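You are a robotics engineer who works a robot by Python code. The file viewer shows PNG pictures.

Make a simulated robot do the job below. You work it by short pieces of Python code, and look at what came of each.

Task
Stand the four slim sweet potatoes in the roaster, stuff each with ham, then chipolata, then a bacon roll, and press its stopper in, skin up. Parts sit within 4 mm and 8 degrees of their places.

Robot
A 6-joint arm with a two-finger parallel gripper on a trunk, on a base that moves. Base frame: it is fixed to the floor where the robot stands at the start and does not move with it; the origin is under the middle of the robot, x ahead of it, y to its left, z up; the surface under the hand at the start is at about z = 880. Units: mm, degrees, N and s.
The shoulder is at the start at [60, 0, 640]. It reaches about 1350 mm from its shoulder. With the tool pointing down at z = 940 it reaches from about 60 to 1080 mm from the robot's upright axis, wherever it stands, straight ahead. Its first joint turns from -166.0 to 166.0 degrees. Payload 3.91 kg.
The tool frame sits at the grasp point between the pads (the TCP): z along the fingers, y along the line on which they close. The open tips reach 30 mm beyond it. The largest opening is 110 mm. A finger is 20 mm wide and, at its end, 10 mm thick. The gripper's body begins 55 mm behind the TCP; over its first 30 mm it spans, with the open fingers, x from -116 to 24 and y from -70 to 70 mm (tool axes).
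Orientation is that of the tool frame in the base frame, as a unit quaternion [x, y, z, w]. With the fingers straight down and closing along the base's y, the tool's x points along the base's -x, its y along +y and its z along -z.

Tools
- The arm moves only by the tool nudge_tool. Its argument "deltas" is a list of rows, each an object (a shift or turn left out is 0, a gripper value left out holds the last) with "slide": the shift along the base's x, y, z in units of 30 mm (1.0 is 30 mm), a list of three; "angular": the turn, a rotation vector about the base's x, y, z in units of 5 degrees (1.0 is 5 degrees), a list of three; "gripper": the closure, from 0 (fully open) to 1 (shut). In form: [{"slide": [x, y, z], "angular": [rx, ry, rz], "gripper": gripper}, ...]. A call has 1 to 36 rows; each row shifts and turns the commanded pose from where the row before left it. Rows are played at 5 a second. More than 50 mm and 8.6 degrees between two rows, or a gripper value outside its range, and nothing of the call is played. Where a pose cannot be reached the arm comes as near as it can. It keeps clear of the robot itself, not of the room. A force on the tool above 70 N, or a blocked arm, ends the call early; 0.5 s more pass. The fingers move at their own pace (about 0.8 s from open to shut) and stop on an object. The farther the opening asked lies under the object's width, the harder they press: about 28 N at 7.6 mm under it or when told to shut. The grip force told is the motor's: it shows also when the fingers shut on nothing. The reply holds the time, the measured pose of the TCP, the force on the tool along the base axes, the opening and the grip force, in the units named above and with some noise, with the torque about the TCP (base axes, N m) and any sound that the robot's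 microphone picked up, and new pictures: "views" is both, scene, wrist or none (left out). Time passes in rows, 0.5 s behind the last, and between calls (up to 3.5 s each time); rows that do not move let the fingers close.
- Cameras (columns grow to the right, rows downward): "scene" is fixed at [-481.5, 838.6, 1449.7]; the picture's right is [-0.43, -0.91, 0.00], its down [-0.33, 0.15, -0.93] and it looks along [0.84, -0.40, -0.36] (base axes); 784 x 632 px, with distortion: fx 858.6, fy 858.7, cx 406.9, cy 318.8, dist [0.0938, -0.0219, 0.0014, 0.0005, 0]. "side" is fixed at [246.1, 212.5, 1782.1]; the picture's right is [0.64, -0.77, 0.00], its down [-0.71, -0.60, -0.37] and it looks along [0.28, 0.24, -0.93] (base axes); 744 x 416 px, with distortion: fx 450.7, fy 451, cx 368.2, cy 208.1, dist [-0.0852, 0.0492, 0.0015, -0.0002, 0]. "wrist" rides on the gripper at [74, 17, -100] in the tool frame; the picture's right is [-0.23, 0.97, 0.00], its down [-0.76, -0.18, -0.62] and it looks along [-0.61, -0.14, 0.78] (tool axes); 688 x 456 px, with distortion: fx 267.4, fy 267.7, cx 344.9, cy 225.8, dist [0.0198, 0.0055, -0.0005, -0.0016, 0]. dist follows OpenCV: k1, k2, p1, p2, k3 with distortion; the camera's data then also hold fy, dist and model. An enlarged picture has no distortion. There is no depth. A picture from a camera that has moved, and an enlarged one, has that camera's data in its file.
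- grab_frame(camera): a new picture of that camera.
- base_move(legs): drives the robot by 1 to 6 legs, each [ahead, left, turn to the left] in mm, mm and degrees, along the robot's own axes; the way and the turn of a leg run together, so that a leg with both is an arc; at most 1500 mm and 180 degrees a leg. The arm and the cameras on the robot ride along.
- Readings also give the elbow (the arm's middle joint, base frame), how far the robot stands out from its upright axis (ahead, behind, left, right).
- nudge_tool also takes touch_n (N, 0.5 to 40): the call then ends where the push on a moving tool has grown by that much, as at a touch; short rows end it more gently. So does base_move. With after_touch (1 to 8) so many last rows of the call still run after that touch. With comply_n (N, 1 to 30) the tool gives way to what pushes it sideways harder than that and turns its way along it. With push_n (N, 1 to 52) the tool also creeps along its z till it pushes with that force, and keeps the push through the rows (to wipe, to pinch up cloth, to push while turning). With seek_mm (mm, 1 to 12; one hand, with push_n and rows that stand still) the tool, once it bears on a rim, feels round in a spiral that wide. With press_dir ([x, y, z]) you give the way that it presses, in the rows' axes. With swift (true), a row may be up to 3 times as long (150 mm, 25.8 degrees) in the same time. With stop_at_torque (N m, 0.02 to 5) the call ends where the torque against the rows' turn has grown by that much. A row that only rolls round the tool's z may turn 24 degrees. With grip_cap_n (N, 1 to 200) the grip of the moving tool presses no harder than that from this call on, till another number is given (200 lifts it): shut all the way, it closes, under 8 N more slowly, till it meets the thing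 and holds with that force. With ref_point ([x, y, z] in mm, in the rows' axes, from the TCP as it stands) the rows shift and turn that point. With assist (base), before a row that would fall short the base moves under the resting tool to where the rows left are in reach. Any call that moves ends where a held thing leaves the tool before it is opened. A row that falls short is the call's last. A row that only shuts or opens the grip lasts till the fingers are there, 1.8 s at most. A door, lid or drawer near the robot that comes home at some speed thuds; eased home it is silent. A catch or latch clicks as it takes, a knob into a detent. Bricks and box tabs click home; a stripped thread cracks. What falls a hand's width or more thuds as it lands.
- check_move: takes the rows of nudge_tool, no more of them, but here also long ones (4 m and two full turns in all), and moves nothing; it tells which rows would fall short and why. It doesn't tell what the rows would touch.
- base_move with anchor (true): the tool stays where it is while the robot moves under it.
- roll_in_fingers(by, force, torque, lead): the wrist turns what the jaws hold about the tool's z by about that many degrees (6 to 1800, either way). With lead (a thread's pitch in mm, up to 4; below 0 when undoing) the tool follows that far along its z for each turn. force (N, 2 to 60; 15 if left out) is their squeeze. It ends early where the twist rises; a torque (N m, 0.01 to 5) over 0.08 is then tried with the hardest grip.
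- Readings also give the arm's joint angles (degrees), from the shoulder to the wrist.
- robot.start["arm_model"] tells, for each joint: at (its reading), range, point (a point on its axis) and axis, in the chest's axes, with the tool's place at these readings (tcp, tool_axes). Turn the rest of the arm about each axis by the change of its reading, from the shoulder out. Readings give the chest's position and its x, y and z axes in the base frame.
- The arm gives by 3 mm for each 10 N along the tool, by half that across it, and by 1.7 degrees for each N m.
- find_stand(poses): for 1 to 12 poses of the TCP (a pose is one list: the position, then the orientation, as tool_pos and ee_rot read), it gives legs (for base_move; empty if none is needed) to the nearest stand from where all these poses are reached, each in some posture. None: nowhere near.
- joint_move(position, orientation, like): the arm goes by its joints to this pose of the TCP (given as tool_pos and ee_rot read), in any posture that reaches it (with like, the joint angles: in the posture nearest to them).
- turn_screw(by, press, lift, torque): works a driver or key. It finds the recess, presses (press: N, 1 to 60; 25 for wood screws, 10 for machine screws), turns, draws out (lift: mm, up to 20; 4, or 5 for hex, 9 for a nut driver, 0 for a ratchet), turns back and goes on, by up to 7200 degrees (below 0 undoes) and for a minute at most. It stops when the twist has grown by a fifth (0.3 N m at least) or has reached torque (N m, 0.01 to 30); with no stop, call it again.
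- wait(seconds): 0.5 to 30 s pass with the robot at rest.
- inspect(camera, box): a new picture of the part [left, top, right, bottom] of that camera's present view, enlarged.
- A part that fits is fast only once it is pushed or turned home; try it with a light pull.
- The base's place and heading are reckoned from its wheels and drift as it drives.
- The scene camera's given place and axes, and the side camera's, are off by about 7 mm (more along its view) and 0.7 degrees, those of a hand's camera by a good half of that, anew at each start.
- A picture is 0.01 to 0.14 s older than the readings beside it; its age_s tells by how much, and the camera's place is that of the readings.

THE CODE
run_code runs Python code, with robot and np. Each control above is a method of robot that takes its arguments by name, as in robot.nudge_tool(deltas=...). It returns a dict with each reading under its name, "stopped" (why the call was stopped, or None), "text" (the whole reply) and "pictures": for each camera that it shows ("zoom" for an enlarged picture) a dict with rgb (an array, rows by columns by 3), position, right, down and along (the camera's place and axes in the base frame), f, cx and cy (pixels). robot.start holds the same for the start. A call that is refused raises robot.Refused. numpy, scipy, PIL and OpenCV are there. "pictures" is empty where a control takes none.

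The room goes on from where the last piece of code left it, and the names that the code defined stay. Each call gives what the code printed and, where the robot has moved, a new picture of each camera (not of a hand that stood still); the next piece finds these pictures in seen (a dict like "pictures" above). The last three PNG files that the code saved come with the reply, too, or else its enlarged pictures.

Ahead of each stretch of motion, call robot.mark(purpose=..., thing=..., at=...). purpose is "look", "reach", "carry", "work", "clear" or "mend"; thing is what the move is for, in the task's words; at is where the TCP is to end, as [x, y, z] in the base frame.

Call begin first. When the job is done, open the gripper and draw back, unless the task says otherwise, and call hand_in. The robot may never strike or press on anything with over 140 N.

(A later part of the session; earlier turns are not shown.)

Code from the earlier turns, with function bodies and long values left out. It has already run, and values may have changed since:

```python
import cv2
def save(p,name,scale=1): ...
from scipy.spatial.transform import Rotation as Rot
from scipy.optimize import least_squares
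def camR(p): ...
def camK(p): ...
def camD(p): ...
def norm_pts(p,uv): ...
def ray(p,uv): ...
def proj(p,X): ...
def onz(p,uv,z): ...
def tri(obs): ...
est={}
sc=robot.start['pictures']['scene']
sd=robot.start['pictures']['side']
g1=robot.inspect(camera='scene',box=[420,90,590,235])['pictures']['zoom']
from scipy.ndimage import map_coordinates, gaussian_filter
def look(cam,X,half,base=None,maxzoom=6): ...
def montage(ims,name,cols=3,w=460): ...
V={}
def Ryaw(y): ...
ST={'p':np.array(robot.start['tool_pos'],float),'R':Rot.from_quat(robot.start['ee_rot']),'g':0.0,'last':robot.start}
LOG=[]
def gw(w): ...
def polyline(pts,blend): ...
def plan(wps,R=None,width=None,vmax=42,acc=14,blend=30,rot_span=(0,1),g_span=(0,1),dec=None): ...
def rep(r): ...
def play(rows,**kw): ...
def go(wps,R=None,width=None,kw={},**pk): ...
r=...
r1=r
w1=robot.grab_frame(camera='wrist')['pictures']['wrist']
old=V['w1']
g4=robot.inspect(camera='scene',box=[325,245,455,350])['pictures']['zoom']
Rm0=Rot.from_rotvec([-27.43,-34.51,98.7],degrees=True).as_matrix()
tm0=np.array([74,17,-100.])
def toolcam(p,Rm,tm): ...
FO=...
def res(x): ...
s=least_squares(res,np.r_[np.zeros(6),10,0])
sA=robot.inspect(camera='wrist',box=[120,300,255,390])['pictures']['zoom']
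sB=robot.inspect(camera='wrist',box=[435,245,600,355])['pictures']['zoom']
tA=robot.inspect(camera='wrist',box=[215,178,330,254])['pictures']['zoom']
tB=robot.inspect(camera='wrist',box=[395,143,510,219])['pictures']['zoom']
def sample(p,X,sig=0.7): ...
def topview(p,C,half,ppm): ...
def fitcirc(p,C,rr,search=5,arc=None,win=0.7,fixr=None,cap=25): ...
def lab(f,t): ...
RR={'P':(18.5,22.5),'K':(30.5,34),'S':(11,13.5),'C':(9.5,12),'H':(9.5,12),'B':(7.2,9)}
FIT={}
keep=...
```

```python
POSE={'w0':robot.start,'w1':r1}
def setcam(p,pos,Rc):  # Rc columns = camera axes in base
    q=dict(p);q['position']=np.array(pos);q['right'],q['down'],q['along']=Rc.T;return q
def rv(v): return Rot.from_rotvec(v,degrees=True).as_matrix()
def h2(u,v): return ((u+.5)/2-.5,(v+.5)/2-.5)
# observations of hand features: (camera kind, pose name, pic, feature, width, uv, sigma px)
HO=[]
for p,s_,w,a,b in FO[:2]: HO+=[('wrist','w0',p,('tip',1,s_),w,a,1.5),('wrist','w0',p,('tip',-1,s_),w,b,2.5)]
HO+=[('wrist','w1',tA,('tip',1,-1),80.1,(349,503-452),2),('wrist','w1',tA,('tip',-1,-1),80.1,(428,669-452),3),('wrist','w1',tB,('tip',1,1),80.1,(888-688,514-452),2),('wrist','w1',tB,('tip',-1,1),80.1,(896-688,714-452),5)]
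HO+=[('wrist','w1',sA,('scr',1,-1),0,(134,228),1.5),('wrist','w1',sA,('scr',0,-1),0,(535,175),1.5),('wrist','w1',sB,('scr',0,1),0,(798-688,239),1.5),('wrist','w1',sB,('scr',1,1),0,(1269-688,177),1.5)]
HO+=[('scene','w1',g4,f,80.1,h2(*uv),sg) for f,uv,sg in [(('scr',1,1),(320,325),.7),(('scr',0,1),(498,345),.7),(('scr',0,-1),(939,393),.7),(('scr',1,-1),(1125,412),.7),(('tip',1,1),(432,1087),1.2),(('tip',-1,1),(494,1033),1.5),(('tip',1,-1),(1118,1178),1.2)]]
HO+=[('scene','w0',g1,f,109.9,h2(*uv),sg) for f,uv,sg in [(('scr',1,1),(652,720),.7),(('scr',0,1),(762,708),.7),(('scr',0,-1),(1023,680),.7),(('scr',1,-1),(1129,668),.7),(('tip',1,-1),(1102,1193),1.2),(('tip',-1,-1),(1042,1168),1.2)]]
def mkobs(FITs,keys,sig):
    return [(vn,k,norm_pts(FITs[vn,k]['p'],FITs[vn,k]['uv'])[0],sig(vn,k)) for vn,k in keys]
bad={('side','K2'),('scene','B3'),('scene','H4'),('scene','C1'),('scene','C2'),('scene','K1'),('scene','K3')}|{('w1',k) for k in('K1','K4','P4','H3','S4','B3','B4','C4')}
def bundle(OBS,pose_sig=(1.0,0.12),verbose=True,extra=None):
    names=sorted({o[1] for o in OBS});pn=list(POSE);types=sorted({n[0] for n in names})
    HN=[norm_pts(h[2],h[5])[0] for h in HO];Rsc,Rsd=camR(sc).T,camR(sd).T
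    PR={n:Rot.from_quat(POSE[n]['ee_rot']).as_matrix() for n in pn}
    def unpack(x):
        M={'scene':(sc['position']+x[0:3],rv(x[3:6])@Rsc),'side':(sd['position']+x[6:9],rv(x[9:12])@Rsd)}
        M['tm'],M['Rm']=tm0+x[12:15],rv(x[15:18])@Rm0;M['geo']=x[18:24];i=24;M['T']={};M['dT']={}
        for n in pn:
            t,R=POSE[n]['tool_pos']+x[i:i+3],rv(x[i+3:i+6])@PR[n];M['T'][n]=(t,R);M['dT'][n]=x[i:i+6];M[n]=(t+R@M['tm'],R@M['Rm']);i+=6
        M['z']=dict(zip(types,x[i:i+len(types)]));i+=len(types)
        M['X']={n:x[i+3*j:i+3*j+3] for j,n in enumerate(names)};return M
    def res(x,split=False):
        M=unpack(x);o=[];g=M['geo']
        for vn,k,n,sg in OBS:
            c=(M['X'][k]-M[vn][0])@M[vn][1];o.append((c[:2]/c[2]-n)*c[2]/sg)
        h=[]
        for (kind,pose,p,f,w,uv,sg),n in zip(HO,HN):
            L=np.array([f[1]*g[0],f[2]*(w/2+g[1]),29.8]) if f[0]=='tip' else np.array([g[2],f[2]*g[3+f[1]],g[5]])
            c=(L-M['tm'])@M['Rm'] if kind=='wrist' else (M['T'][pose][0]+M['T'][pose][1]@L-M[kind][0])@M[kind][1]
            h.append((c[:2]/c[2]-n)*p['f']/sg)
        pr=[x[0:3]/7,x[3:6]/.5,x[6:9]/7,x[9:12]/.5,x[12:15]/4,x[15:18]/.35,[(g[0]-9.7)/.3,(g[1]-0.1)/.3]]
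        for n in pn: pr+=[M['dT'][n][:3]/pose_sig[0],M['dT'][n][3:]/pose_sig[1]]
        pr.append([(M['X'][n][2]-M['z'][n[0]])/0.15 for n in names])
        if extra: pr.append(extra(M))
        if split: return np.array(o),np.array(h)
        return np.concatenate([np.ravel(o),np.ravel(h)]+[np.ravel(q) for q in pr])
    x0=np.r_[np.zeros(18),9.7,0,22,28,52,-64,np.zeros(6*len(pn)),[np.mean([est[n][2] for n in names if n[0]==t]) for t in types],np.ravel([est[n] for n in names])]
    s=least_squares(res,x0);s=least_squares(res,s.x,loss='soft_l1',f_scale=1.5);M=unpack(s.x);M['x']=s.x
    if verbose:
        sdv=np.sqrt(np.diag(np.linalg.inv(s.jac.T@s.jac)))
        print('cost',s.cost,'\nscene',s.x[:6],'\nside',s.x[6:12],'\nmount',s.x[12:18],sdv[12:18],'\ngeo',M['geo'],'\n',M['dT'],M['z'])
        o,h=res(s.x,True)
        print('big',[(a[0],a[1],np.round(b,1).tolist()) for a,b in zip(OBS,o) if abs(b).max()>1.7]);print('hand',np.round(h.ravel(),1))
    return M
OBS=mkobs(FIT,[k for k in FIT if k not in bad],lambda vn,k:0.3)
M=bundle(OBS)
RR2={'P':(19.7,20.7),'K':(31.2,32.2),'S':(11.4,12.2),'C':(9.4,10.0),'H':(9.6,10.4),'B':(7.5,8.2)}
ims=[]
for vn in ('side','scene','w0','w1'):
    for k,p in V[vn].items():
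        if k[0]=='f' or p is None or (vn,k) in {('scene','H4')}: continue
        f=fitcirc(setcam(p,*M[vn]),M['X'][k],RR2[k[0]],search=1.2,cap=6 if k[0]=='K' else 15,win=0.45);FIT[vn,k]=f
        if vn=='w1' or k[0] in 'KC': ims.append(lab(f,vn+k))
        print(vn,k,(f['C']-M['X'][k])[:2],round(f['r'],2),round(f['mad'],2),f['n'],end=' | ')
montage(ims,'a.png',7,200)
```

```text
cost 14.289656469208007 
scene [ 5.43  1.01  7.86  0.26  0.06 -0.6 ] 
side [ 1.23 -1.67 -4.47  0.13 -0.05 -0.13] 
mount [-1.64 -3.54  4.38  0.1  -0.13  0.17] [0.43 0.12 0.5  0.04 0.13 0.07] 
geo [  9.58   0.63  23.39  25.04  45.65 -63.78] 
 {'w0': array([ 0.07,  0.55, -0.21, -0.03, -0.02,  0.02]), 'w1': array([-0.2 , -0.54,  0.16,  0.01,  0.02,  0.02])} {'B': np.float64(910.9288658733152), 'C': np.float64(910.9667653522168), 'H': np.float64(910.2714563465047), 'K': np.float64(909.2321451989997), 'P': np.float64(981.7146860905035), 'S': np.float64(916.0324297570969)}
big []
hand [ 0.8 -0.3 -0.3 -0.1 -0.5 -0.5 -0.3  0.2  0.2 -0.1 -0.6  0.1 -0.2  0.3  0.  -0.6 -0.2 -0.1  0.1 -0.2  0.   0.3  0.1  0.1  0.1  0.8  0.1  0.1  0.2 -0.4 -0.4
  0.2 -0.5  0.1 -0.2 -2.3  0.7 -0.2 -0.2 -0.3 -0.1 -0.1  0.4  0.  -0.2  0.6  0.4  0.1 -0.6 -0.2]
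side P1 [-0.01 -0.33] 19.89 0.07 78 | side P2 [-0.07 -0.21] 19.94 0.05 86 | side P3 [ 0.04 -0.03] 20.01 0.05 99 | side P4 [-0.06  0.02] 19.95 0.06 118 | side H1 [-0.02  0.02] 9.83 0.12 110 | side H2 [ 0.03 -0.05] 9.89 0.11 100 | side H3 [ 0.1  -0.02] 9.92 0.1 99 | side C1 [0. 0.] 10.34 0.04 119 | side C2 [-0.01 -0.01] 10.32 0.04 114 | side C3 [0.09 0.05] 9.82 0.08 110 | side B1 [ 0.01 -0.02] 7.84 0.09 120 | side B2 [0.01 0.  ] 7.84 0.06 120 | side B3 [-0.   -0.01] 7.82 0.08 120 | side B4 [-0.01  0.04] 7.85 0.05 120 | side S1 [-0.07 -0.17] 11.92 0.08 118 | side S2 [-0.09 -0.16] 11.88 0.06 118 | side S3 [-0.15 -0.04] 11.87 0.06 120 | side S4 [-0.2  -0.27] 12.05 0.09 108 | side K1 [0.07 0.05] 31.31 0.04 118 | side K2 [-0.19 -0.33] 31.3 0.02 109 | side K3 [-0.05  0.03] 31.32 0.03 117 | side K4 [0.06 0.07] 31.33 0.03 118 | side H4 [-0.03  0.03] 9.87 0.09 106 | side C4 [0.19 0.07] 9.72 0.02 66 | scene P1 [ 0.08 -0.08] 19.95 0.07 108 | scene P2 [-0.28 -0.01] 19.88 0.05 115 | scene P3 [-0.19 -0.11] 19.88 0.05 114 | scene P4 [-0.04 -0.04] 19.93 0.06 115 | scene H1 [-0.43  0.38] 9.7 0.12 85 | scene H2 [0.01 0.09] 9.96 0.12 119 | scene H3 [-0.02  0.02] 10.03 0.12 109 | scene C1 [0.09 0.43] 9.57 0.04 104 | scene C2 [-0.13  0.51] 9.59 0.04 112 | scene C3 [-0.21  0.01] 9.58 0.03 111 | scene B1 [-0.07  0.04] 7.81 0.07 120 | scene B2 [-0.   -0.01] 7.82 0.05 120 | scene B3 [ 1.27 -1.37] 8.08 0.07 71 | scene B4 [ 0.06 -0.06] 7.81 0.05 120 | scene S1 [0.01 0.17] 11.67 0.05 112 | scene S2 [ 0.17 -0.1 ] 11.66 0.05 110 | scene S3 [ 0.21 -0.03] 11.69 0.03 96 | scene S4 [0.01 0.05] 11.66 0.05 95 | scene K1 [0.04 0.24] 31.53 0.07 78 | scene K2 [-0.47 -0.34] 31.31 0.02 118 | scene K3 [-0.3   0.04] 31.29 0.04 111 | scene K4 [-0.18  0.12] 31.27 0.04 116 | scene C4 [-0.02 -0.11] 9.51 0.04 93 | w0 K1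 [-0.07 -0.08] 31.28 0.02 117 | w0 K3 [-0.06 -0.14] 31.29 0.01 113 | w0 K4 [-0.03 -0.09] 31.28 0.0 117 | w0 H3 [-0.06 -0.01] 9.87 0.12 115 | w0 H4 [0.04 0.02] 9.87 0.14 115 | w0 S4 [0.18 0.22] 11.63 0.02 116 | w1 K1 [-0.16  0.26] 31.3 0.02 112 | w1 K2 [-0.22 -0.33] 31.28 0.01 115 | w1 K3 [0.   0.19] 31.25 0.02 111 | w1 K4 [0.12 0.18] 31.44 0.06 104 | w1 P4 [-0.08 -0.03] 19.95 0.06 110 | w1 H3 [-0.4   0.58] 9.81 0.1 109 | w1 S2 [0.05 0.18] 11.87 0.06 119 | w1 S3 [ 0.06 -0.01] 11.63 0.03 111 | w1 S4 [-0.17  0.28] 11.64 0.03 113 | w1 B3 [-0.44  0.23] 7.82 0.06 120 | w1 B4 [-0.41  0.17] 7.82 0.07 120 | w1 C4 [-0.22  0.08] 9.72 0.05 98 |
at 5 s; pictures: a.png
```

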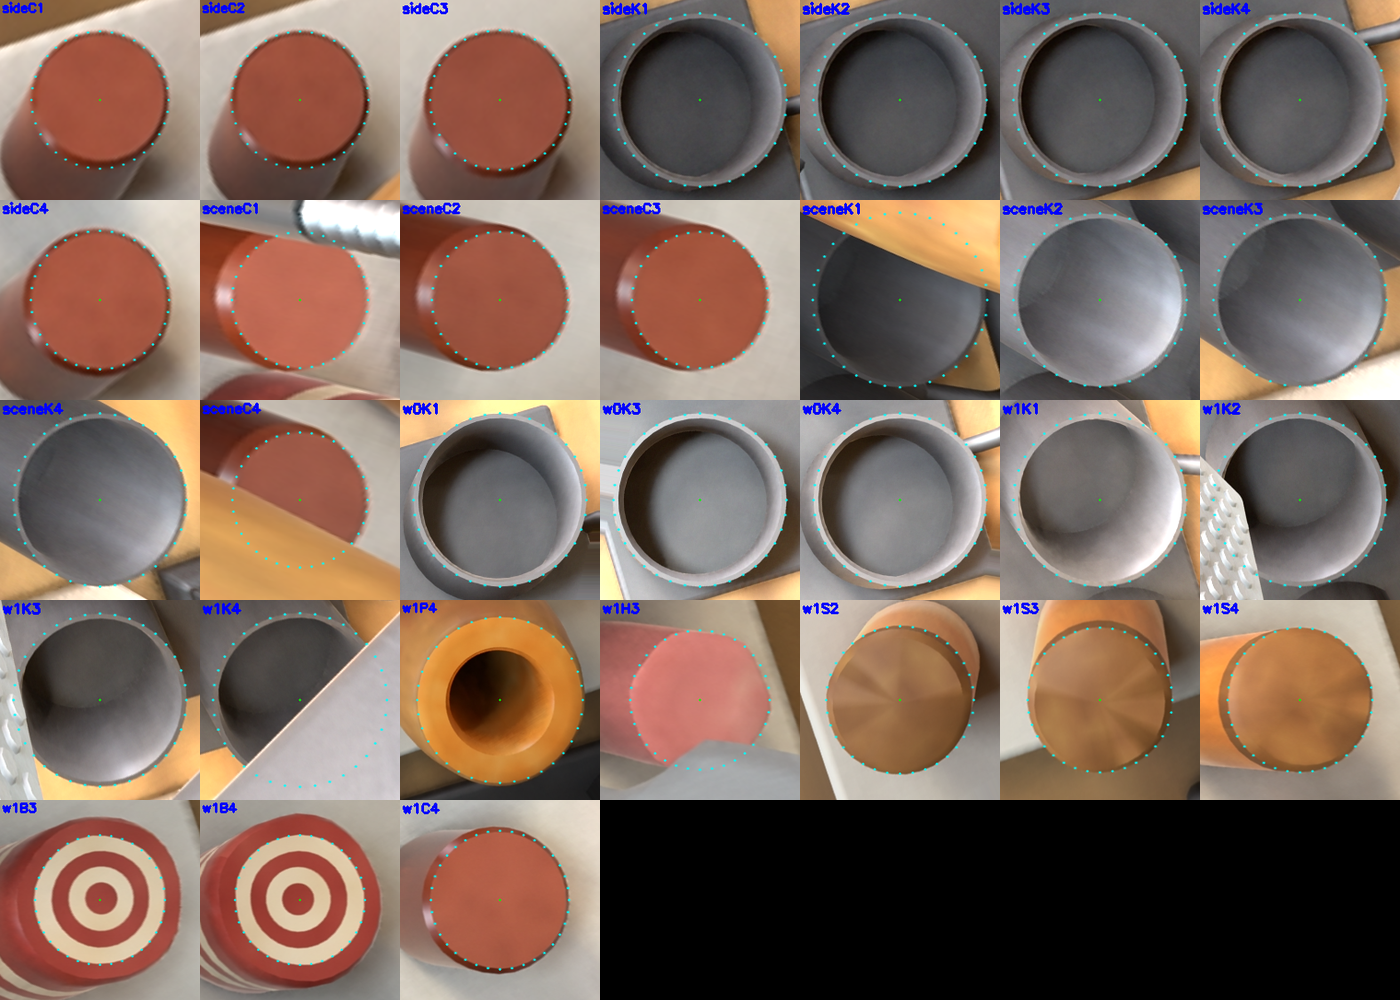

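```python
bad={('scene','B3'),('scene','H4'),('scene','H1')}
def sg(vn,k):
    if (vn,k) in {('side','C1'),('side','C2'),('w1','H3'),('w1','K4'),('scene','K1'),('side','S4')}: return 0.5
    return {'K':0.12,'B':0.1,'P':0.15,'S':0.25,'C':0.2,'H':0.25}[k[0]]
OBS=mkobs(FIT,[k for k in FIT if k not in bad],sg)
M=bundle(OBS)
for k,X in M['X'].items(): print(k,X); est[k]=X.copy()
# cup floor
for z in (880,882,884,886,888):
    o=[]
    for vn,k in (('w0','K1'),('w0','K3'),('w0','K4'),('w1','K1')):
        p=setcam(V[vn][k],*M[vn]);d=est[k]-p['position'];az=np.degrees(np.arctan2(d[1],d[0]))
        f=fitcirc(p,np.r_[est[k][:2],z],(26,29),search=2.5,arc=[(az-80,az+80)] if k!='K3' else None,cap=6);o.append((np.round((f['C']-est[k])[:2],2).tolist(),round(f['r'],2)))
    print(z,o)
p=setcam(V['w1']['P4'],*M['w1'])
f=fitcirc(p,est['P4'],(12.3,14),search=.4);print('mouth',f['r'],f['C']-est['P4'])
f=fitcirc(setcam(V['w0']['K3'],*M['w0']),est['K3'],(29,30.5),search=.4);print('cup inner',f['r'])
def sideview(p,C,hw,z0,z1,ppm=8,grid=10):
    d=(C-p['position'])[:2];d/=np.linalg.norm(d);t=np.array([d[1],-d[0]])
    u=np.arange(-hw*ppm,hw*ppm+1)/ppm;z=z1-np.arange(0,(z1-z0)*ppm+1)/ppm
    X=np.stack([C[0]+t[0]*u[None,:]+0*z[:,None],C[1]+t[1]*u[None,:]+0*z[:,None],z[:,None]+0*u[None,:]],-1)
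    T=np.ascontiguousarray((sample(p,X,.5)**2/255).astype(np.uint8))
    for uu in range(-(hw//grid)*grid,hw+1,grid):
        for zz in range(int(np.ceil(z0/grid))*grid,int(z1)+1,grid):
            cv2.circle(T,(int((uu+hw)*ppm),int((z1-zz)*ppm)),1,(0,255,255),-1)
            if uu==0: cv2.putText(T,str(zz),(2,int((z1-zz)*ppm)+4),0,0.4,(0,0,255),1)
    return T
save(np.hstack([sideview(setcam(V['scene']['B4'],*M['scene']),est['P3'],35,870,995),sideview(setcam(V['scene']['H2'],*M['scene']),est['S1'],20,870,995),sideview(setcam(V['scene']['H2'],*M['scene']),est['C3'],20,870,995)]),'a.png')
save(V['w1']['P4'],'b.png',2)
for k,rr in (('C3',(9.5,11)),('S2',(10.5,12)),('S1',(10.5,12))):
    p=setcam(V['scene'][k],*M['scene']);d=est[k]-p['position'];az=np.degrees(np.arctan2(d[1],d[0]))+180
    f=fitcirc(p,np.r_[est[k][:2],891],rr,search=3,arc=[(az-80,az+80)]);dd=(f['C']-est[k])[:2]@d[:2]/np.linalg.norm(d[:2]);print(k,f['r'],dd,891+dd*(-d[2])/np.linalg.norm(d[:2]))
```

```text
cost 15.220417164483269 
scene [ 5.26  0.88  7.65  0.25  0.05 -0.59] 
side [ 3.23 -2.62 -3.3   0.16  0.09 -0.07] 
mount [-1.58 -3.53  4.37  0.1  -0.15  0.17] [0.39 0.11 0.49 0.04 0.11 0.06] 
geo [  9.58   0.64  23.41  25.05  45.67 -63.79] 
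 {'w0': array([ 0.03,  0.62, -0.19, -0.04, -0.02,  0.06]), 'w1': array([-0.19, -0.58,  0.12,  0.01,  0.01, -0.03])} {'B': np.float64(911.0874300063784), 'C': np.float64(911.0360652146879), 'H': np.float64(910.3071640477865), 'K': np.float64(909.1483134416467), 'P': np.float64(981.664020490031), 'S': np.float64(916.051703669912)}
big []
hand [ 0.8 -0.2 -0.3 -0.1 -0.6 -0.5 -0.3  0.2  0.2 -0.1 -0.6  0.1 -0.2  0.3  0.  -0.6 -0.1 -0.1  0.1 -0.1  0.   0.3  0.1  0.1  0.1  0.6  0.1  0.   0.2 -0.4 -0.4
  0.2 -0.5  0.  -0.1 -2.3  0.7 -0.2 -0.3 -0.2 -0.1 -0.1  0.4 -0.  -0.1  0.5  0.3  0.1 -0.6 -0.2]
B1 [557.61 629.06 911.07]
B2 [526.58 617.21 911.11]
B3 [603.66 500.93 911.08]
B4 [543.77 482.71 911.1 ]
C1 [498.95 644.14 911.04]
C2 [439.13 622.31 911.02]
C3 [381.88 586.3  911.04]
C4 [557.77 450.42 911.05]
H1 [540.31 661.51 910.31]
H2 [386.24 549.27 910.31]
H3 [632.59 423.55 910.31]
H4 [592.4  402.33 910.3 ]
K1 [596.33 299.16 909.16]
K2 [515.38 274.8  909.18]
K3 [539.74 193.85 909.11]
K4 [620.7  218.2  909.15]
P1 [555.27 558.7  981.67]
P2 [454.98 564.28 981.64]
P3 [445.52 463.74 981.66]
P4 [505.76 388.39 981.68]
S1 [394.12 512.93 916.04]
S2 [424.17 385.31 916.03]
S3 [453.97 333.65 916.05]
S4 [610.61 459.63 916.08]
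880 [([1.7, 2.58], np.float64(28.08)), ([1.02, -0.16], np.float64(28.63)), ([2.18, 0.83], np.float64(28.11)), ([2.1, -1.8], np.float64(29.68))]
882 [([1.22, 1.91], np.float64(27.92)), ([1.63, 1.03], np.float64(29.08)), ([1.1, -0.73], np.float64(29.26)), ([2.98, -3.24], np.float64(28.13))]
884 [([0.73, 1.22], np.float64(27.77)), ([1.47, 0.93], np.float64(28.92)), ([2.02, 1.44], np.float64(29.45)), ([1.86, -2.01], np.float64(27.95))]
886 [([0.26, 0.55], np.float64(27.61)), ([1.33, 0.83], np.float64(28.77)), ([1.07, 1.37], np.float64(29.51)), ([0.75, -0.78], np.float64(27.74))]
888 [([2.26, 3.04], np.float64(28.75)), ([-0.12, 1.89], np.float64(29.34)), ([2.53, 1.79], np.float64(28.66)), ([1.39, -2.17], np.float64(29.35))]
mouth 13.051534889642188 [ 0.06 -0.49  0.  ]
cup inner 29.535155190596573
C3 9.691863543044139 1.2086213423828556 891.7380042057929
S2 11.045130335925515 2.7586288059140083 892.4807613521925
S1 11.164121344398138 2.669456752490687 892.5544330850142
at 5 s; pictures: a.png, b.png
```

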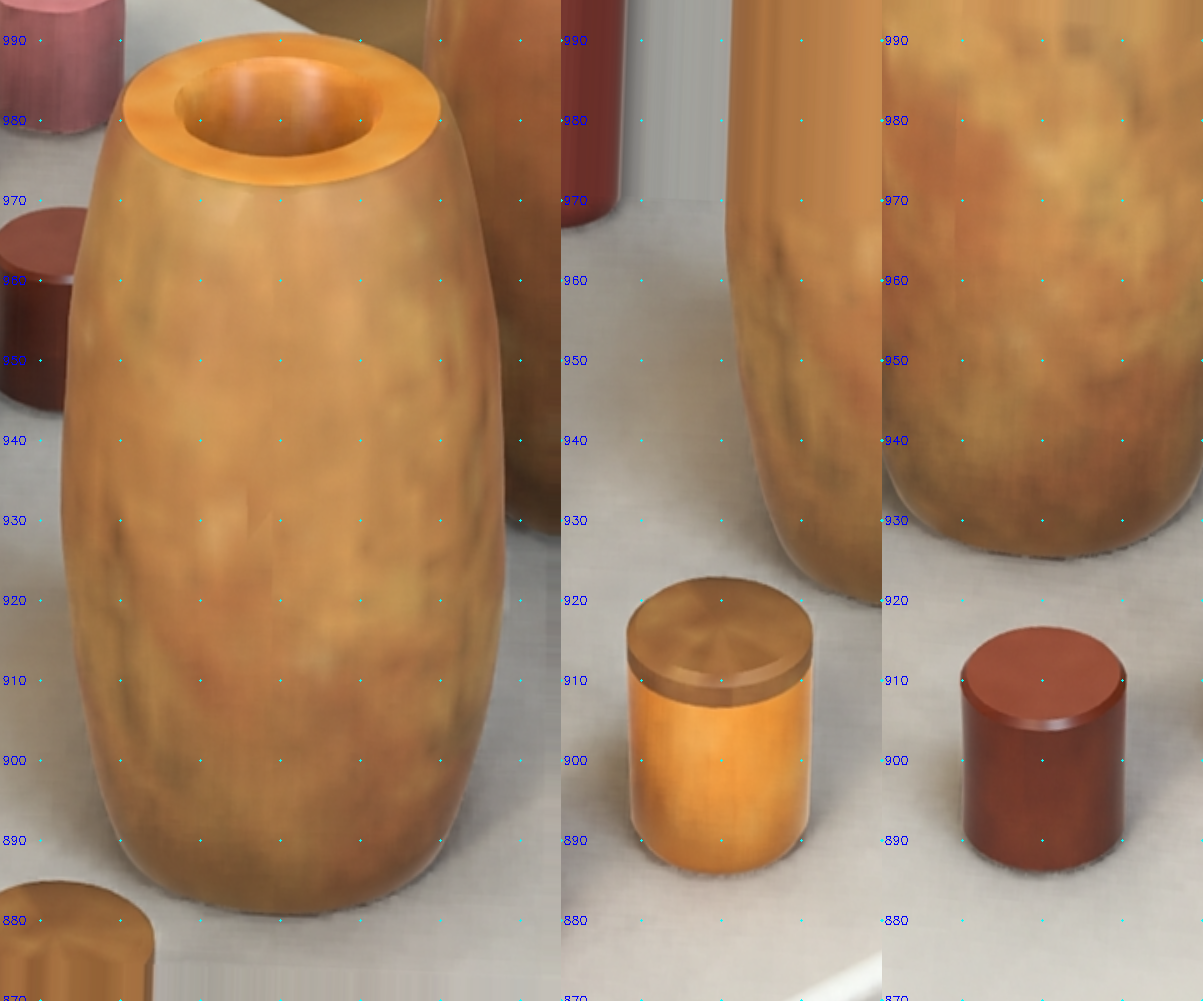

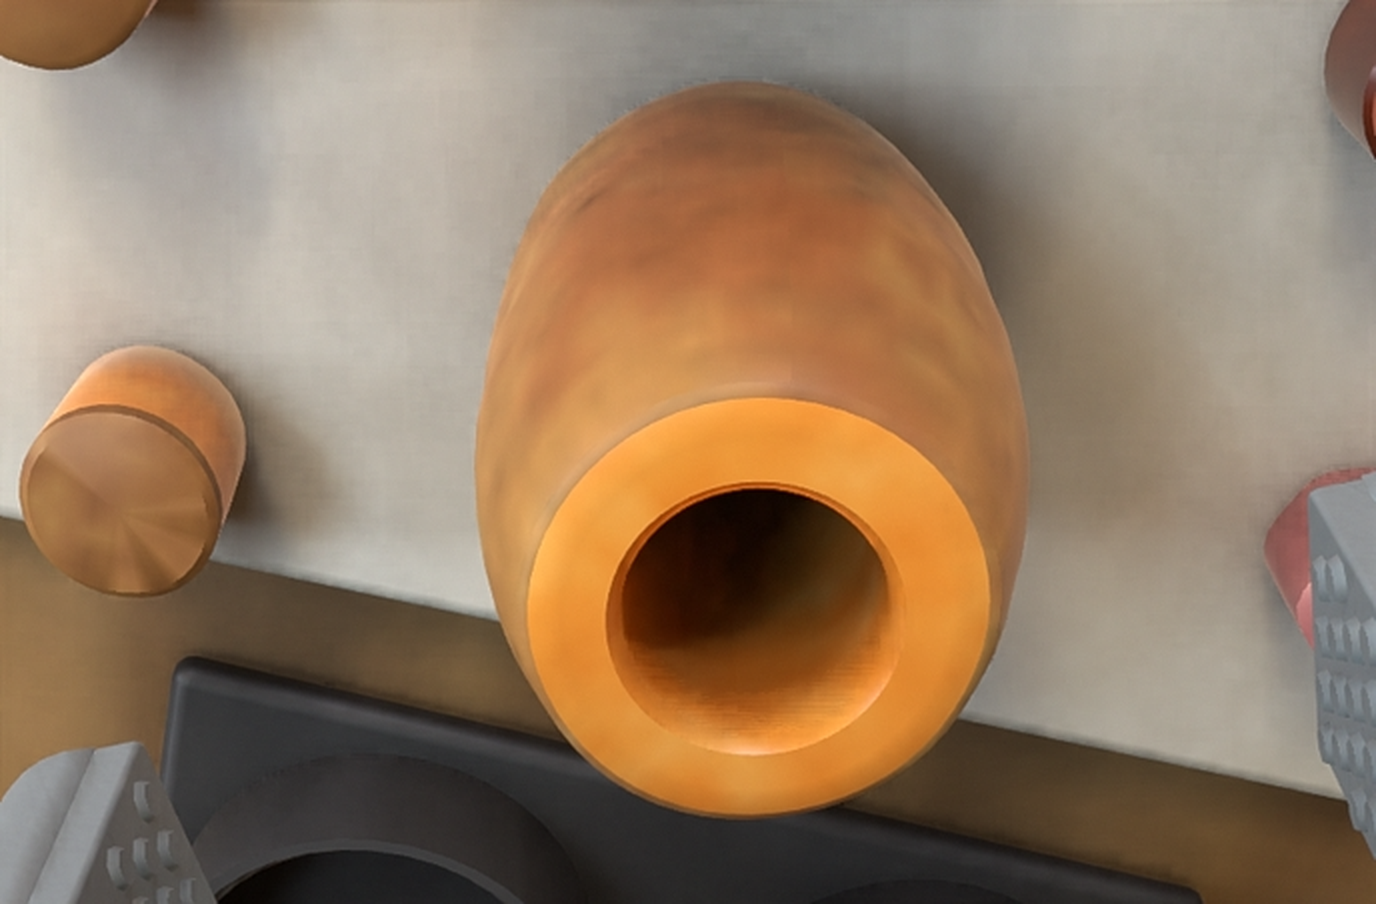

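```python
SC=setcam(sc,*M['scene']);SD=setcam(sd,*M['side'])
print('skewer',tri([(SD,(579,133)),(SC,(409,243))]),tri([(SD,(620,146)),(SC,(441,234))]))
for a,b in [((245,118),(138,395)),((215,172),(201,435)),((557,57),(346,181)),((499,187),(408,343)),((323,127),(193,431))]: print(*tri([(SD,a),(SC,b)]))
TM,RM=M['tm'].copy(),M['Rm'].copy()
def sync(corr=(0,0,0),rot=True):
    r=ST['last'];ST['p']=np.array(r['tool_pos'])+corr
    if rot: ST['R']=Rot.from_quat(r['ee_rot'])
def wcam(p,r=None):
    r=r or ST['last'];R=Rot.from_quat(r['ee_rot']).as_matrix();return setcam(p,np.array(r['tool_pos'])+R@TM,R@RM)
def wlook(X,half):
    z=look('wrist',X,half,base=wcam(w1));return None if z is None else wcam(z)
def slook(X,half,cam='scene'): return setcam(look(cam,X,half,base=SC if cam=='scene' else SD),*M[cam])
def intool(X,r=None):
    r=r or ST['last'];return (np.array(X)-r['tool_pos'])@Rot.from_quat(r['ee_rot']).as_matrix()
sync(M['dT']['w1'][:3])
P=est['P4']
robot.mark(purpose='reach',thing='sweet potato',at=[P[0],P[1],950])
rows=plan([[P[0],P[1],990],[P[0],P[1],950]],Ryaw(-45),vmax=30,acc=12,dec=8)+[{},{'gripper':gw(42)},{}]
r=play(rows,grip_cap_n=20)
p=wlook(P,30);f=fitcirc(p,P,(19.3,20.7),search=3);print(f['C']-P,f['r'],intool(f['C']))
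ims=[f['img']]
for k in ('S3','K1','K2','C4'):
    p=wlook(est[k],40 if k[0]=='K' else 18)
    if p is None: continue
    f=fitcirc(p,est[k],RR2[k[0]],search=2.5,cap=6 if k[0]=='K' else 15);print(k,f['C']-est[k],f['r']);ims.append(f['img'])
montage(ims,'a.png',5,240)
```

```text
skewer (array([ 866.63,  189.35, 1025.12]), [0.6, 0.6]) (array([ 892.79,  111.43, 1025.96]), [1.5, 1.5])
[ 474.43  727.12 1011.69] [1.7, 1.7]
[ 352.42  684.19 1009.38] [0.6, 0.6]
[ 881.92  301.55 1145.58] [0.8, 0.8]
[740.62 253.17 889.3 ] [0.9, 0.9]
[608.08 649.73 882.93] [3.1, 3.1]
t 8.0 pos [507.4, 388.1, 951.3] cmd [505.76 388.39 950.  ] roterr [-0.32  0.13 -0.18] F [0.8, -0.7, 1.3] M [0.0, -0.07, 0.02] w 53.8 gf 18.8 stop None {'mean force': [0.29, -0.15, 0.17], "joints allow a turn about the tool's z of": [80.0, -250.0]}
[1.67 0.02 0.  ] 20.330539593767128 [  0.12   0.07 -30.39]
S3 [ 0.74 -0.7   0.  ] 11.67752502467794
K1 [ 1.81 -1.4   0.  ] 32.35942132909644
K2 [2.05 1.53 0.  ] 30.99009497059148
C4 [ 1.02 -0.3   0.  ] 9.773380241586429
at 8 s; pictures: scene, wrist, side, a.png
```

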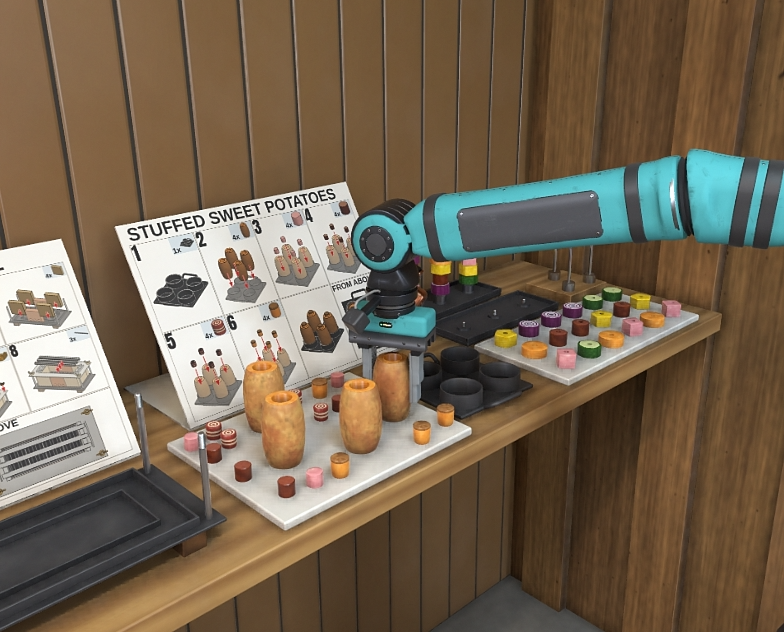

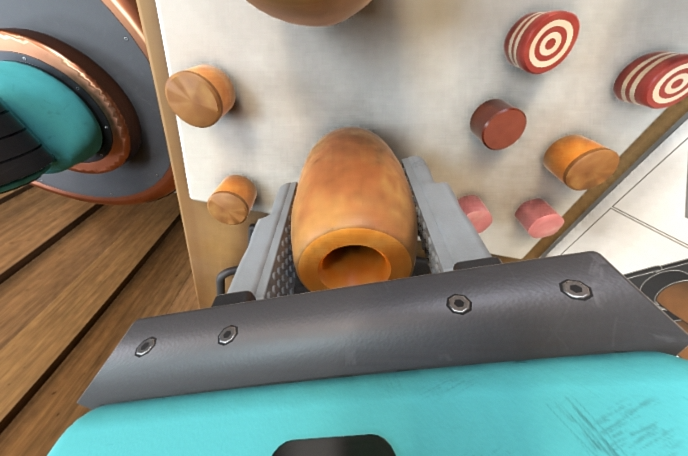

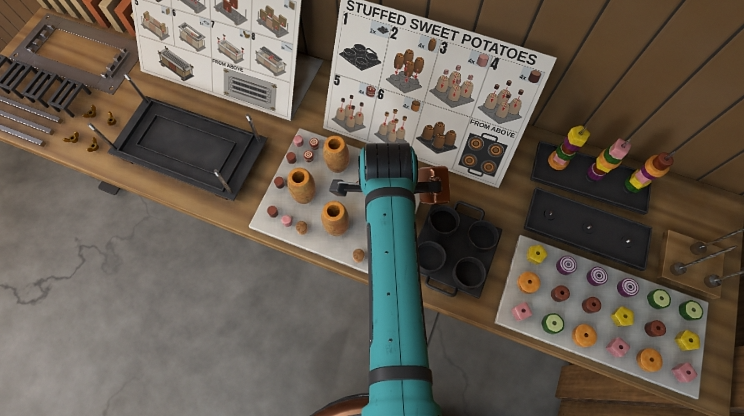

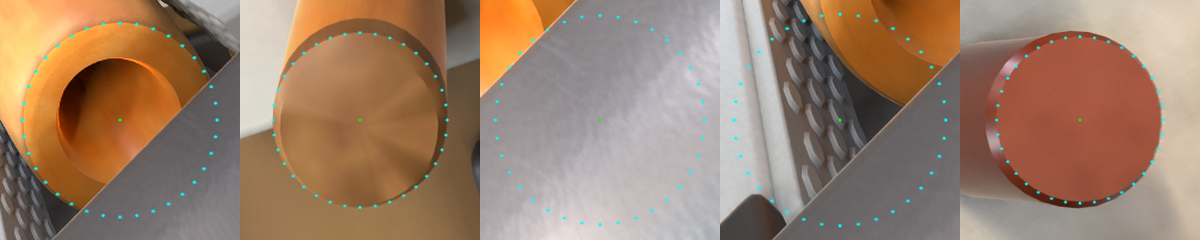

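```python
K=est['K4']
sync((-0.9,0.4,-1.0))
robot.mark(purpose='carry',thing='sweet potato',at=[K[0],K[1],945.5])
p0=ST['p']
r=play(plan([[p0[0],p0[1],1005],[K[0],K[1],1005],[K[0],K[1],974]],Ryaw(-45),blend=[(28,40),(40,20)],vmax=40,acc=12,dec=8)+[{},{}])
def chk(keys,search=2.5,name='a.png',cam='wrist',show=True):
    ims=[];out={}
    for k in keys:
        hf={'K':40,'P':28,'Q':28}.get(k[0],18)
        p=wlook(est[k],hf) if cam=='wrist' else slook(est[k],hf,cam)
        if p is None: continue
        f=fitcirc(p,est[k],RR2[k[0]],search=search,cap=6 if k[0]=='K' else 15,win=0.5);print(cam,k,(f['C']-est[k])[:2],round(f['r'],2),round(f['mad'],2),f['n']);ims.append(lab(f,k));out[k]=f
    if show and ims: montage(ims,name,5,240)
    return out
o=chk(['K1','K2','K3','K4'])
top=np.r_[K[:2],974+31.6]
ps=slook(top-[0,0,45],60);f=fitcirc(ps,top,(19.7,20.3),search=5);print(f['C']-top);save(ps,'b.png')
```

```text
t 10.7 pos [620.2, 218.6, 975.0] cmd [620.7 218.2 974. ] roterr [-0.06  0.15 -0.03] F [-0.3, 0.6, -1.9] M [0.02, -0.02, -0.01] w 53.6 gf 18.0 stop None {'mean force': [0.15, 0.27, -1.9], "joints allow a turn about the tool's z of": [100.0, -230.0]}
wrist K3 [-0.56 -0.31] 31.45 0.01 120
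wrist K4 [-0.13  1.37] 32.16 0.09 91
[-1.3   1.33  0.  ]
at 11 s; pictures: scene, wrist, side, a.png, b.png
```

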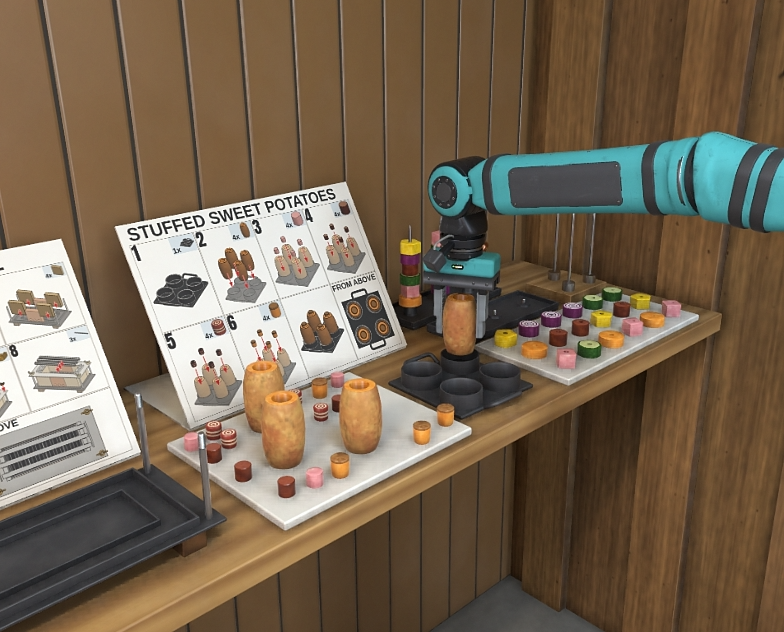

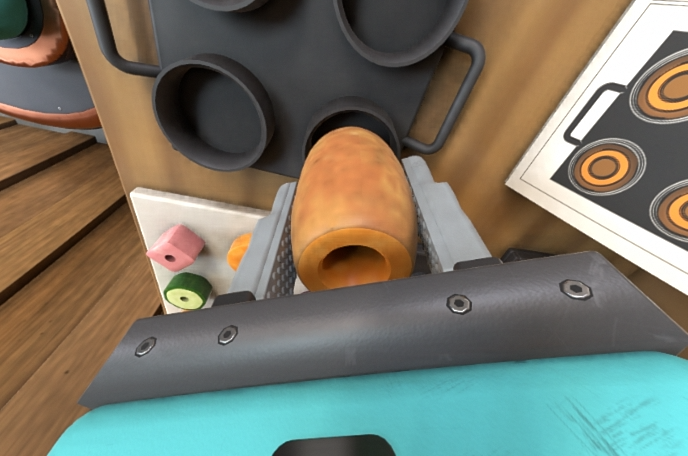

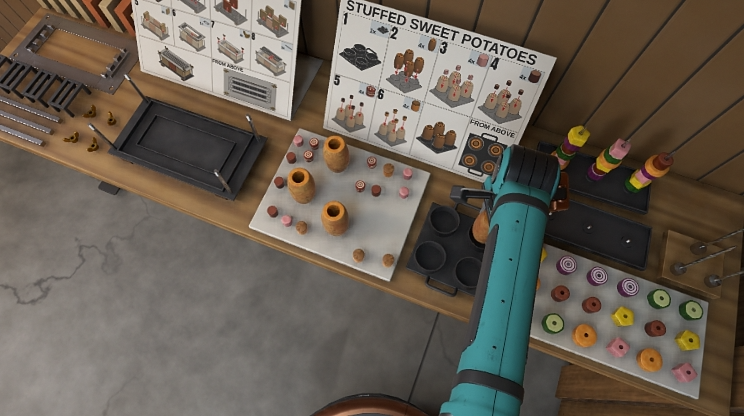

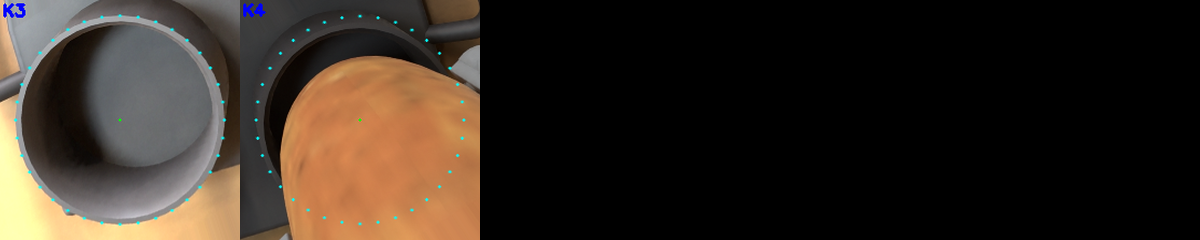

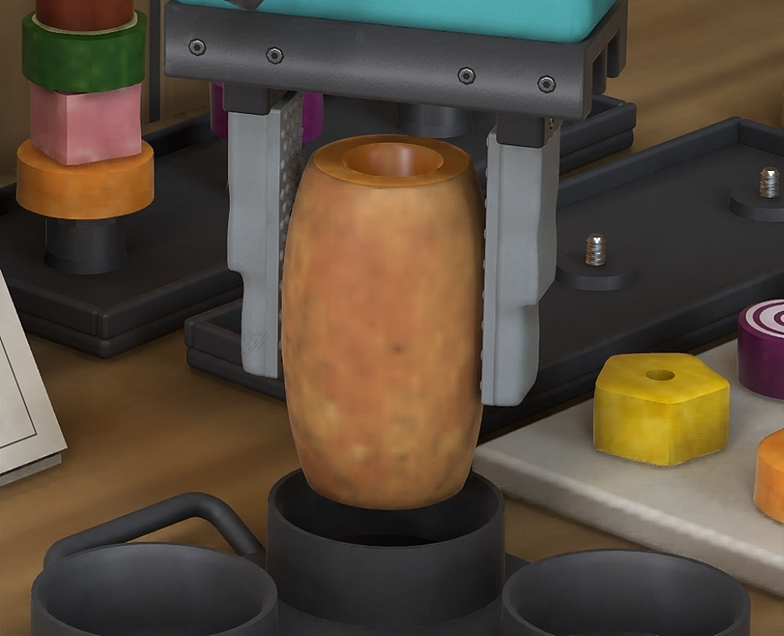

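```python
def down(dz,steps,dxy=(0,0)):
    rows=[{'slide':[0,0,-s/30]} for s in steps];rows[0]['slide'][0]=dxy[0]/30;rows[0]['slide'][1]=dxy[1]/30;return rows
r=play(down(0,[5,5,5,5,4,2.5,1.5,1.2,1,1],(0,-0.6)),touch_n=4)
print(r['text'])
```

```text
t 13.3 pos [621.6, 219.1, 945.7] cmd [621.6 219.1 945.7] roterr [-0.06  0.15 -0.03] F [-0.3, 0.4, -0.8] M [0.0, -0.01, 0.03] w 53.6 gf 18.6 stop stopped in row 10: the force on the tool changed by as much as was asked; the commanded pose now lies on the row's line, as far along as the tool got {"joints allow a turn about the tool's z of": [100.0, -230.0], 'stopped in row 10': "the force on the tool changed by as much as was asked; the commanded pose now lies on the row's line, as far along as the tool got"}
clock: 13.3
tool_pos: [621.6, 219.1, 945.7]
ee_rot: [0.383, 0.924, -0.001, -0.001]
force: [-0.3, 0.4, -0.8]
moment: [0.0, -0.01, 0.03]
gripper_width: 53.6
grasp_force: 18.6
joint angles: [-21.3, 0.9, 0.0, 102.2, 0.1, 76.8, 66.5]
elbow: [112.1, 20.8, 1232.4]
joints allow a turn about the tool's z of: [100.0, -230.0]
robot x, y, heading: [0.1, -0.3, 0.2]
stands out: [745.0, 305.0, 309.0, 305.0]
chest position: [61.4, 0.9, 638.8]
chest axes: [[1.0, 0.0, -0.003], [0.0, 1.0, -0.0008], [0.003, 0.0008, 1.0]]
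stopped in row 10: the force on the tool changed by as much as was asked; the commanded pose now lies on the row's line, as far along as the tool got
at 13 s; pictures: scene, wrist, side
```

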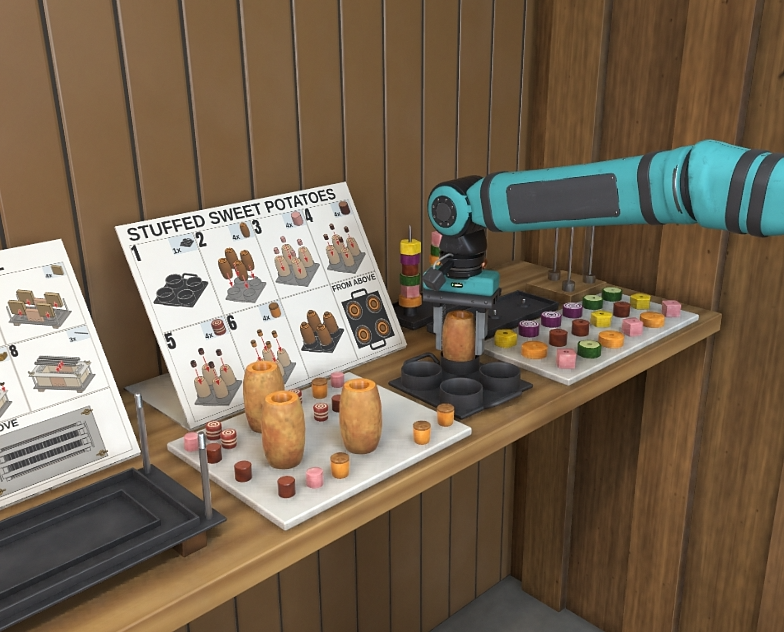

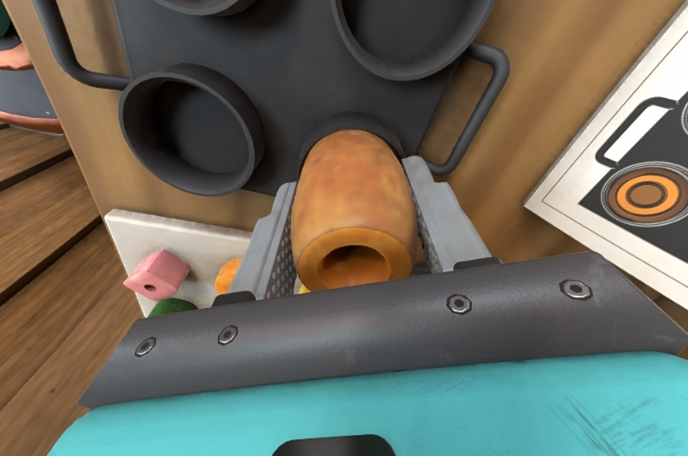

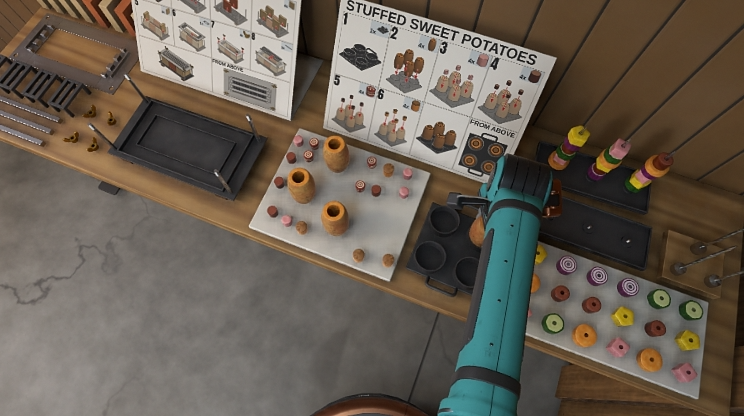

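```python
def rep(r):
    e=(Rot.from_quat(r['ee_rot'])*ST['R'].inv()).as_rotvec(degrees=True)
    print('t',r['clock'],'pos',r['tool_pos'],'cmd',ST['p'],'roterr',e,'F',r['force'],'M',r['moment'],'w',r['gripper_width'],'gf',r['grasp_force'],'stop',(r['stopped'] or '')[:70],{k:r[k] for k in r if k not in robot.start and not k.startswith(('joints allow','stopped in'))})
R_TRUE={'K':31.29,'P':19.95,'B':7.82,'C':9.62,'S':11.63,'H':9.87}
def poserr(o):
    # offset (true - read) of the hand from static circles, using their size for height
    for k,f in o.items():
        c=f['p']['position'];X=c+(f['C']-c)*R_TRUE[k[0]]/f['r'];print('  ',k,'true-read',est[k]-X)
o=chk(['K3','K1'],show=False);poserr(o)
p=robot.grab_frame(camera='wrist')['pictures']['wrist'];print(intool(p['position']))
```

```text
wrist K3 [ 1.77 -0.23] 31.29 0.01 120
   K3 true-read [-1.78  0.22 -0.02]
[  73.87   17.45 -101.37]
at 13 s; pictures: 134_zoom.png
```

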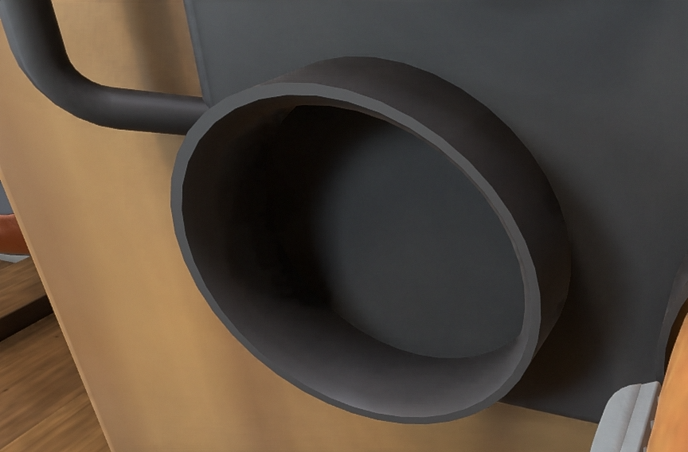

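```python
o=chk(['K1','K2'],cam='side',show=False)
ST['p']=np.array([620.2,218.7,945.5])
def play(rows,**kw):
    r=robot.nudge_tool(deltas=rows,**kw);p0=ST['p'].copy()
    for row in rows:
        ST['p']=ST['p']+30*np.array(row.get('slide',[0,0,0]));ST['R']=Rot.from_rotvec(5*np.array(row.get('angular',[0,0,0.])),degrees=True)*ST['R']
        if 'gripper' in row: ST['g']=row['gripper']
    if r['stopped']:
        if np.linalg.norm((ST['p']-p0)[:2])<5: ST['p'][2]=r['tool_pos'][2]
        else: ST['p']=np.array(r['tool_pos'],float);ST['R']=Rot.from_quat(r['ee_rot'])
    ST['last']=r;LOG.append(dict({k:v for k,v in r.items() if k!='pictures'},cmd=ST['p'].copy()));rep(r);return r
p0=ST['p'].copy();P=est['P3']
robot.mark(purpose='clear',thing='sweet potato',at=[p0[0],p0[1],1025])
r=play([{'gripper':gw(70)}])
robot.mark(purpose='reach',thing='sweet potato',at=[P[0],P[1],950])
r=play(plan([[p0[0],p0[1],1035],[P[0],P[1],1040],[P[0],P[1],950]],blend=[(25,35),(35,25)],vmax=44,acc=14,dec=9)+[{}])
o=chk(['P3','S2','S3','C4','B4']);poserr(o);print(intool(o['P3']['C']))
```

```text
side K1 [ 0.06 -0.06] 31.34 0.03 114
side K2 [ 2.58 -2.  ] 31.15 0.09 67
t 13.9 pos [621.9, 218.7, 945.6] cmd [620.2 218.7 945.5] roterr [ 0.42 -0.18 -0.03] F [-0.1, -0.2, -0.3] M [-0.01, 0.02, 0.0] w 69.9 gf 0.2 stop  {'mean force': [0.37, 0.34, -0.36]}
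t 17.3 pos [445.2, 463.6, 948.5] cmd [445.52 463.74 950.  ] roterr [ 0.42 -0.18 -0.03] F [0.5, 0.3, 0.4] M [-0.02, 0.0, 0.01] w 69.9 gf 0.1 stop  {}
wrist P3 [-0.5   2.33] 19.8 0.03 102
wrist S2 [0.11 2.4 ] 11.47 0.15 83
wrist S3 [-2.29  2.6 ] 12.04 0.14 85
wrist C4 [-2.26 -0.8 ] 9.57 0.14 91
wrist B4 [-0.53  2.36] 7.72 0.04 100
   P3 true-read [ 0.18 -1.89  0.48]
   S2 true-read [-0.4  -0.51  1.79]
   S3 true-read [ 3.94 -8.98 -4.37]
   C4 true-read [1.51 1.17 0.66]
   B4 true-read [-1.26 -1.87  1.71]
[  1.98   1.87 -33.15]
at 17 s; pictures: scene, wrist, side, a.png
```

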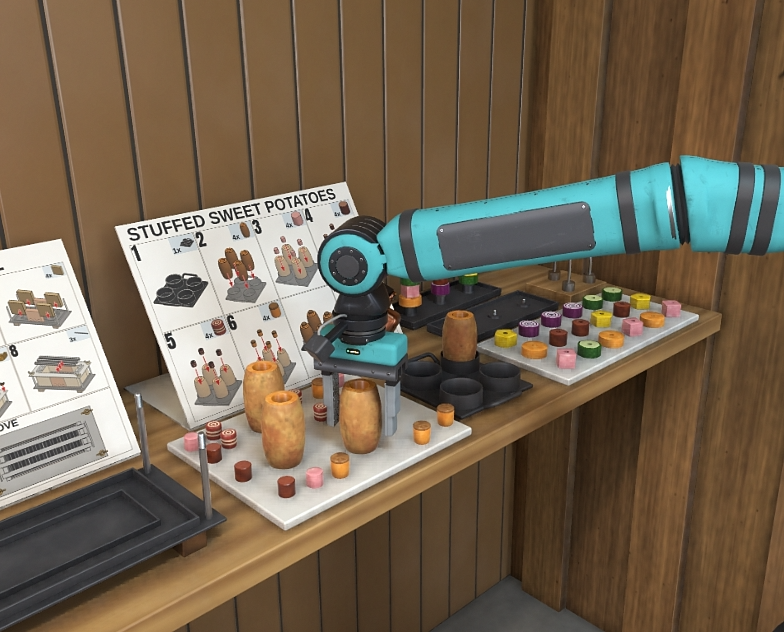

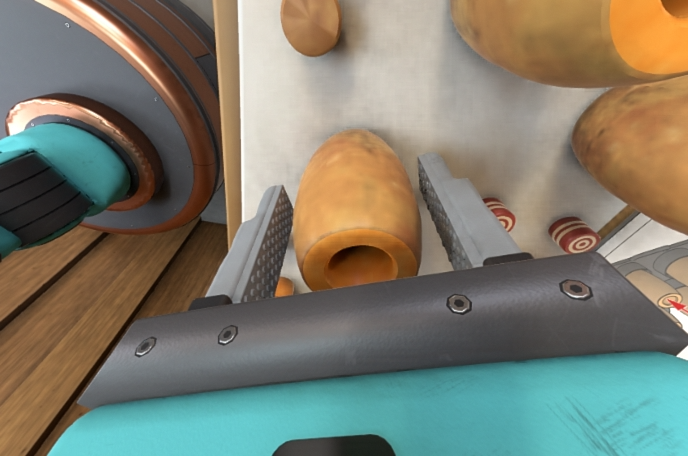

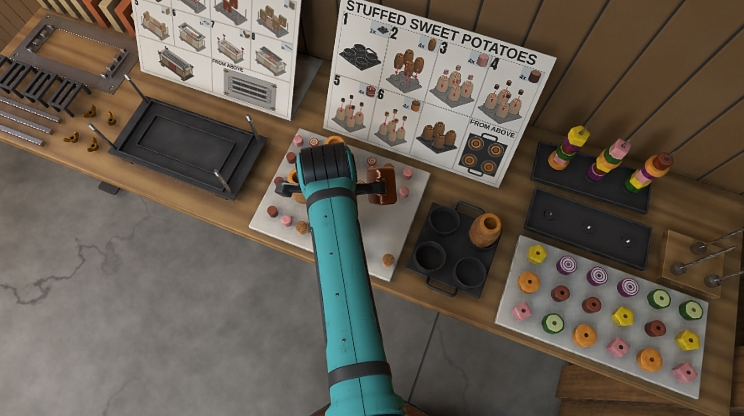

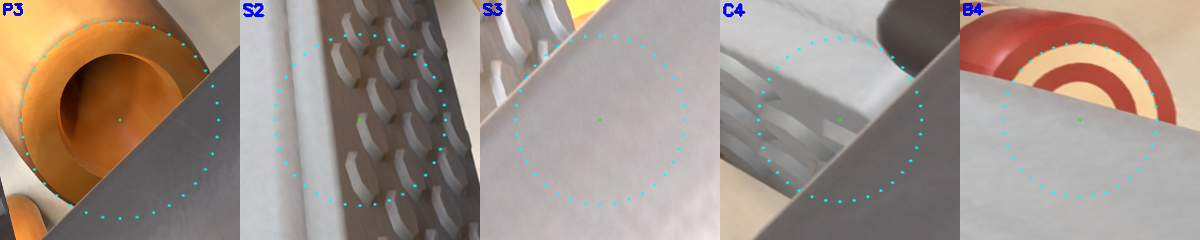

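```python
def wcam(p,r=None):
    R=ST['R'].as_matrix();return setcam(p,ST['p']+R@TM,R@RM)
def intool(X): return (np.array(X)-ST['p'])@ST['R'].as_matrix()
def fromtool(L): return ST['p']+ST['R'].as_matrix()@np.array(L,float)
ST['R']=Rot.from_rotvec([0.22,0,0],degrees=True)*ST['R']
est['PK4']=np.r_[est['K4'][:2],977]
a=chk(['PK4'],cam='side',show=False)['PK4'];b=chk(['PK4'],cam='scene',search=4,show=False)['PK4']
X,e=tri([(a['p'],a['uv']),(b['p'],b['uv'])]);print('PK4',X,e,X-est['K4']);est['PK4']=X
ST['p']=np.array([445.4,461.8,949.2])
P=est['P3']
r=play([{'slide':((np.r_[P[:2],949.5]-ST['p'])/30).tolist(),'gripper':gw(64)},{'gripper':gw(42)},{}])
o=chk(['P3','S1'],show=False);poserr(o);print(intool(o['P3']['C']))
```

```text
side PK4 [-1.4   1.82] 19.99 0.05 120
scene PK4 [-1.86  2.2 ] 19.96 0.05 109
PK4 [619.45 220.03 976.72] [0.0, 0.0] [-1.26  1.84 67.58]
t 18.8 pos [444.6, 465.3, 949.7] cmd [445.52 463.74 949.5 ] roterr [ 0.04  0.02 -0.18] F [0.7, 0.0, 1.6] M [0.05, -0.05, 0.01] w 54.2 gf 16.8 stop  {'mean force': [0.15, -0.12, 0.4]}
wrist P3 [ 0.16 -0.96] 20.16 0.03 98
wrist S1 [ 0.32 -0.29] 11.58 0.02 107
   P3 true-read [ 0.28  0.32 -0.67]
   S1 true-read [-0.28  0.34  0.57]
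[ -0.71  -0.48 -32.17]
at 19 s; pictures: scene, wrist, side, 147_zoom.png, 149_zoom.png, 150_zoom.png
```

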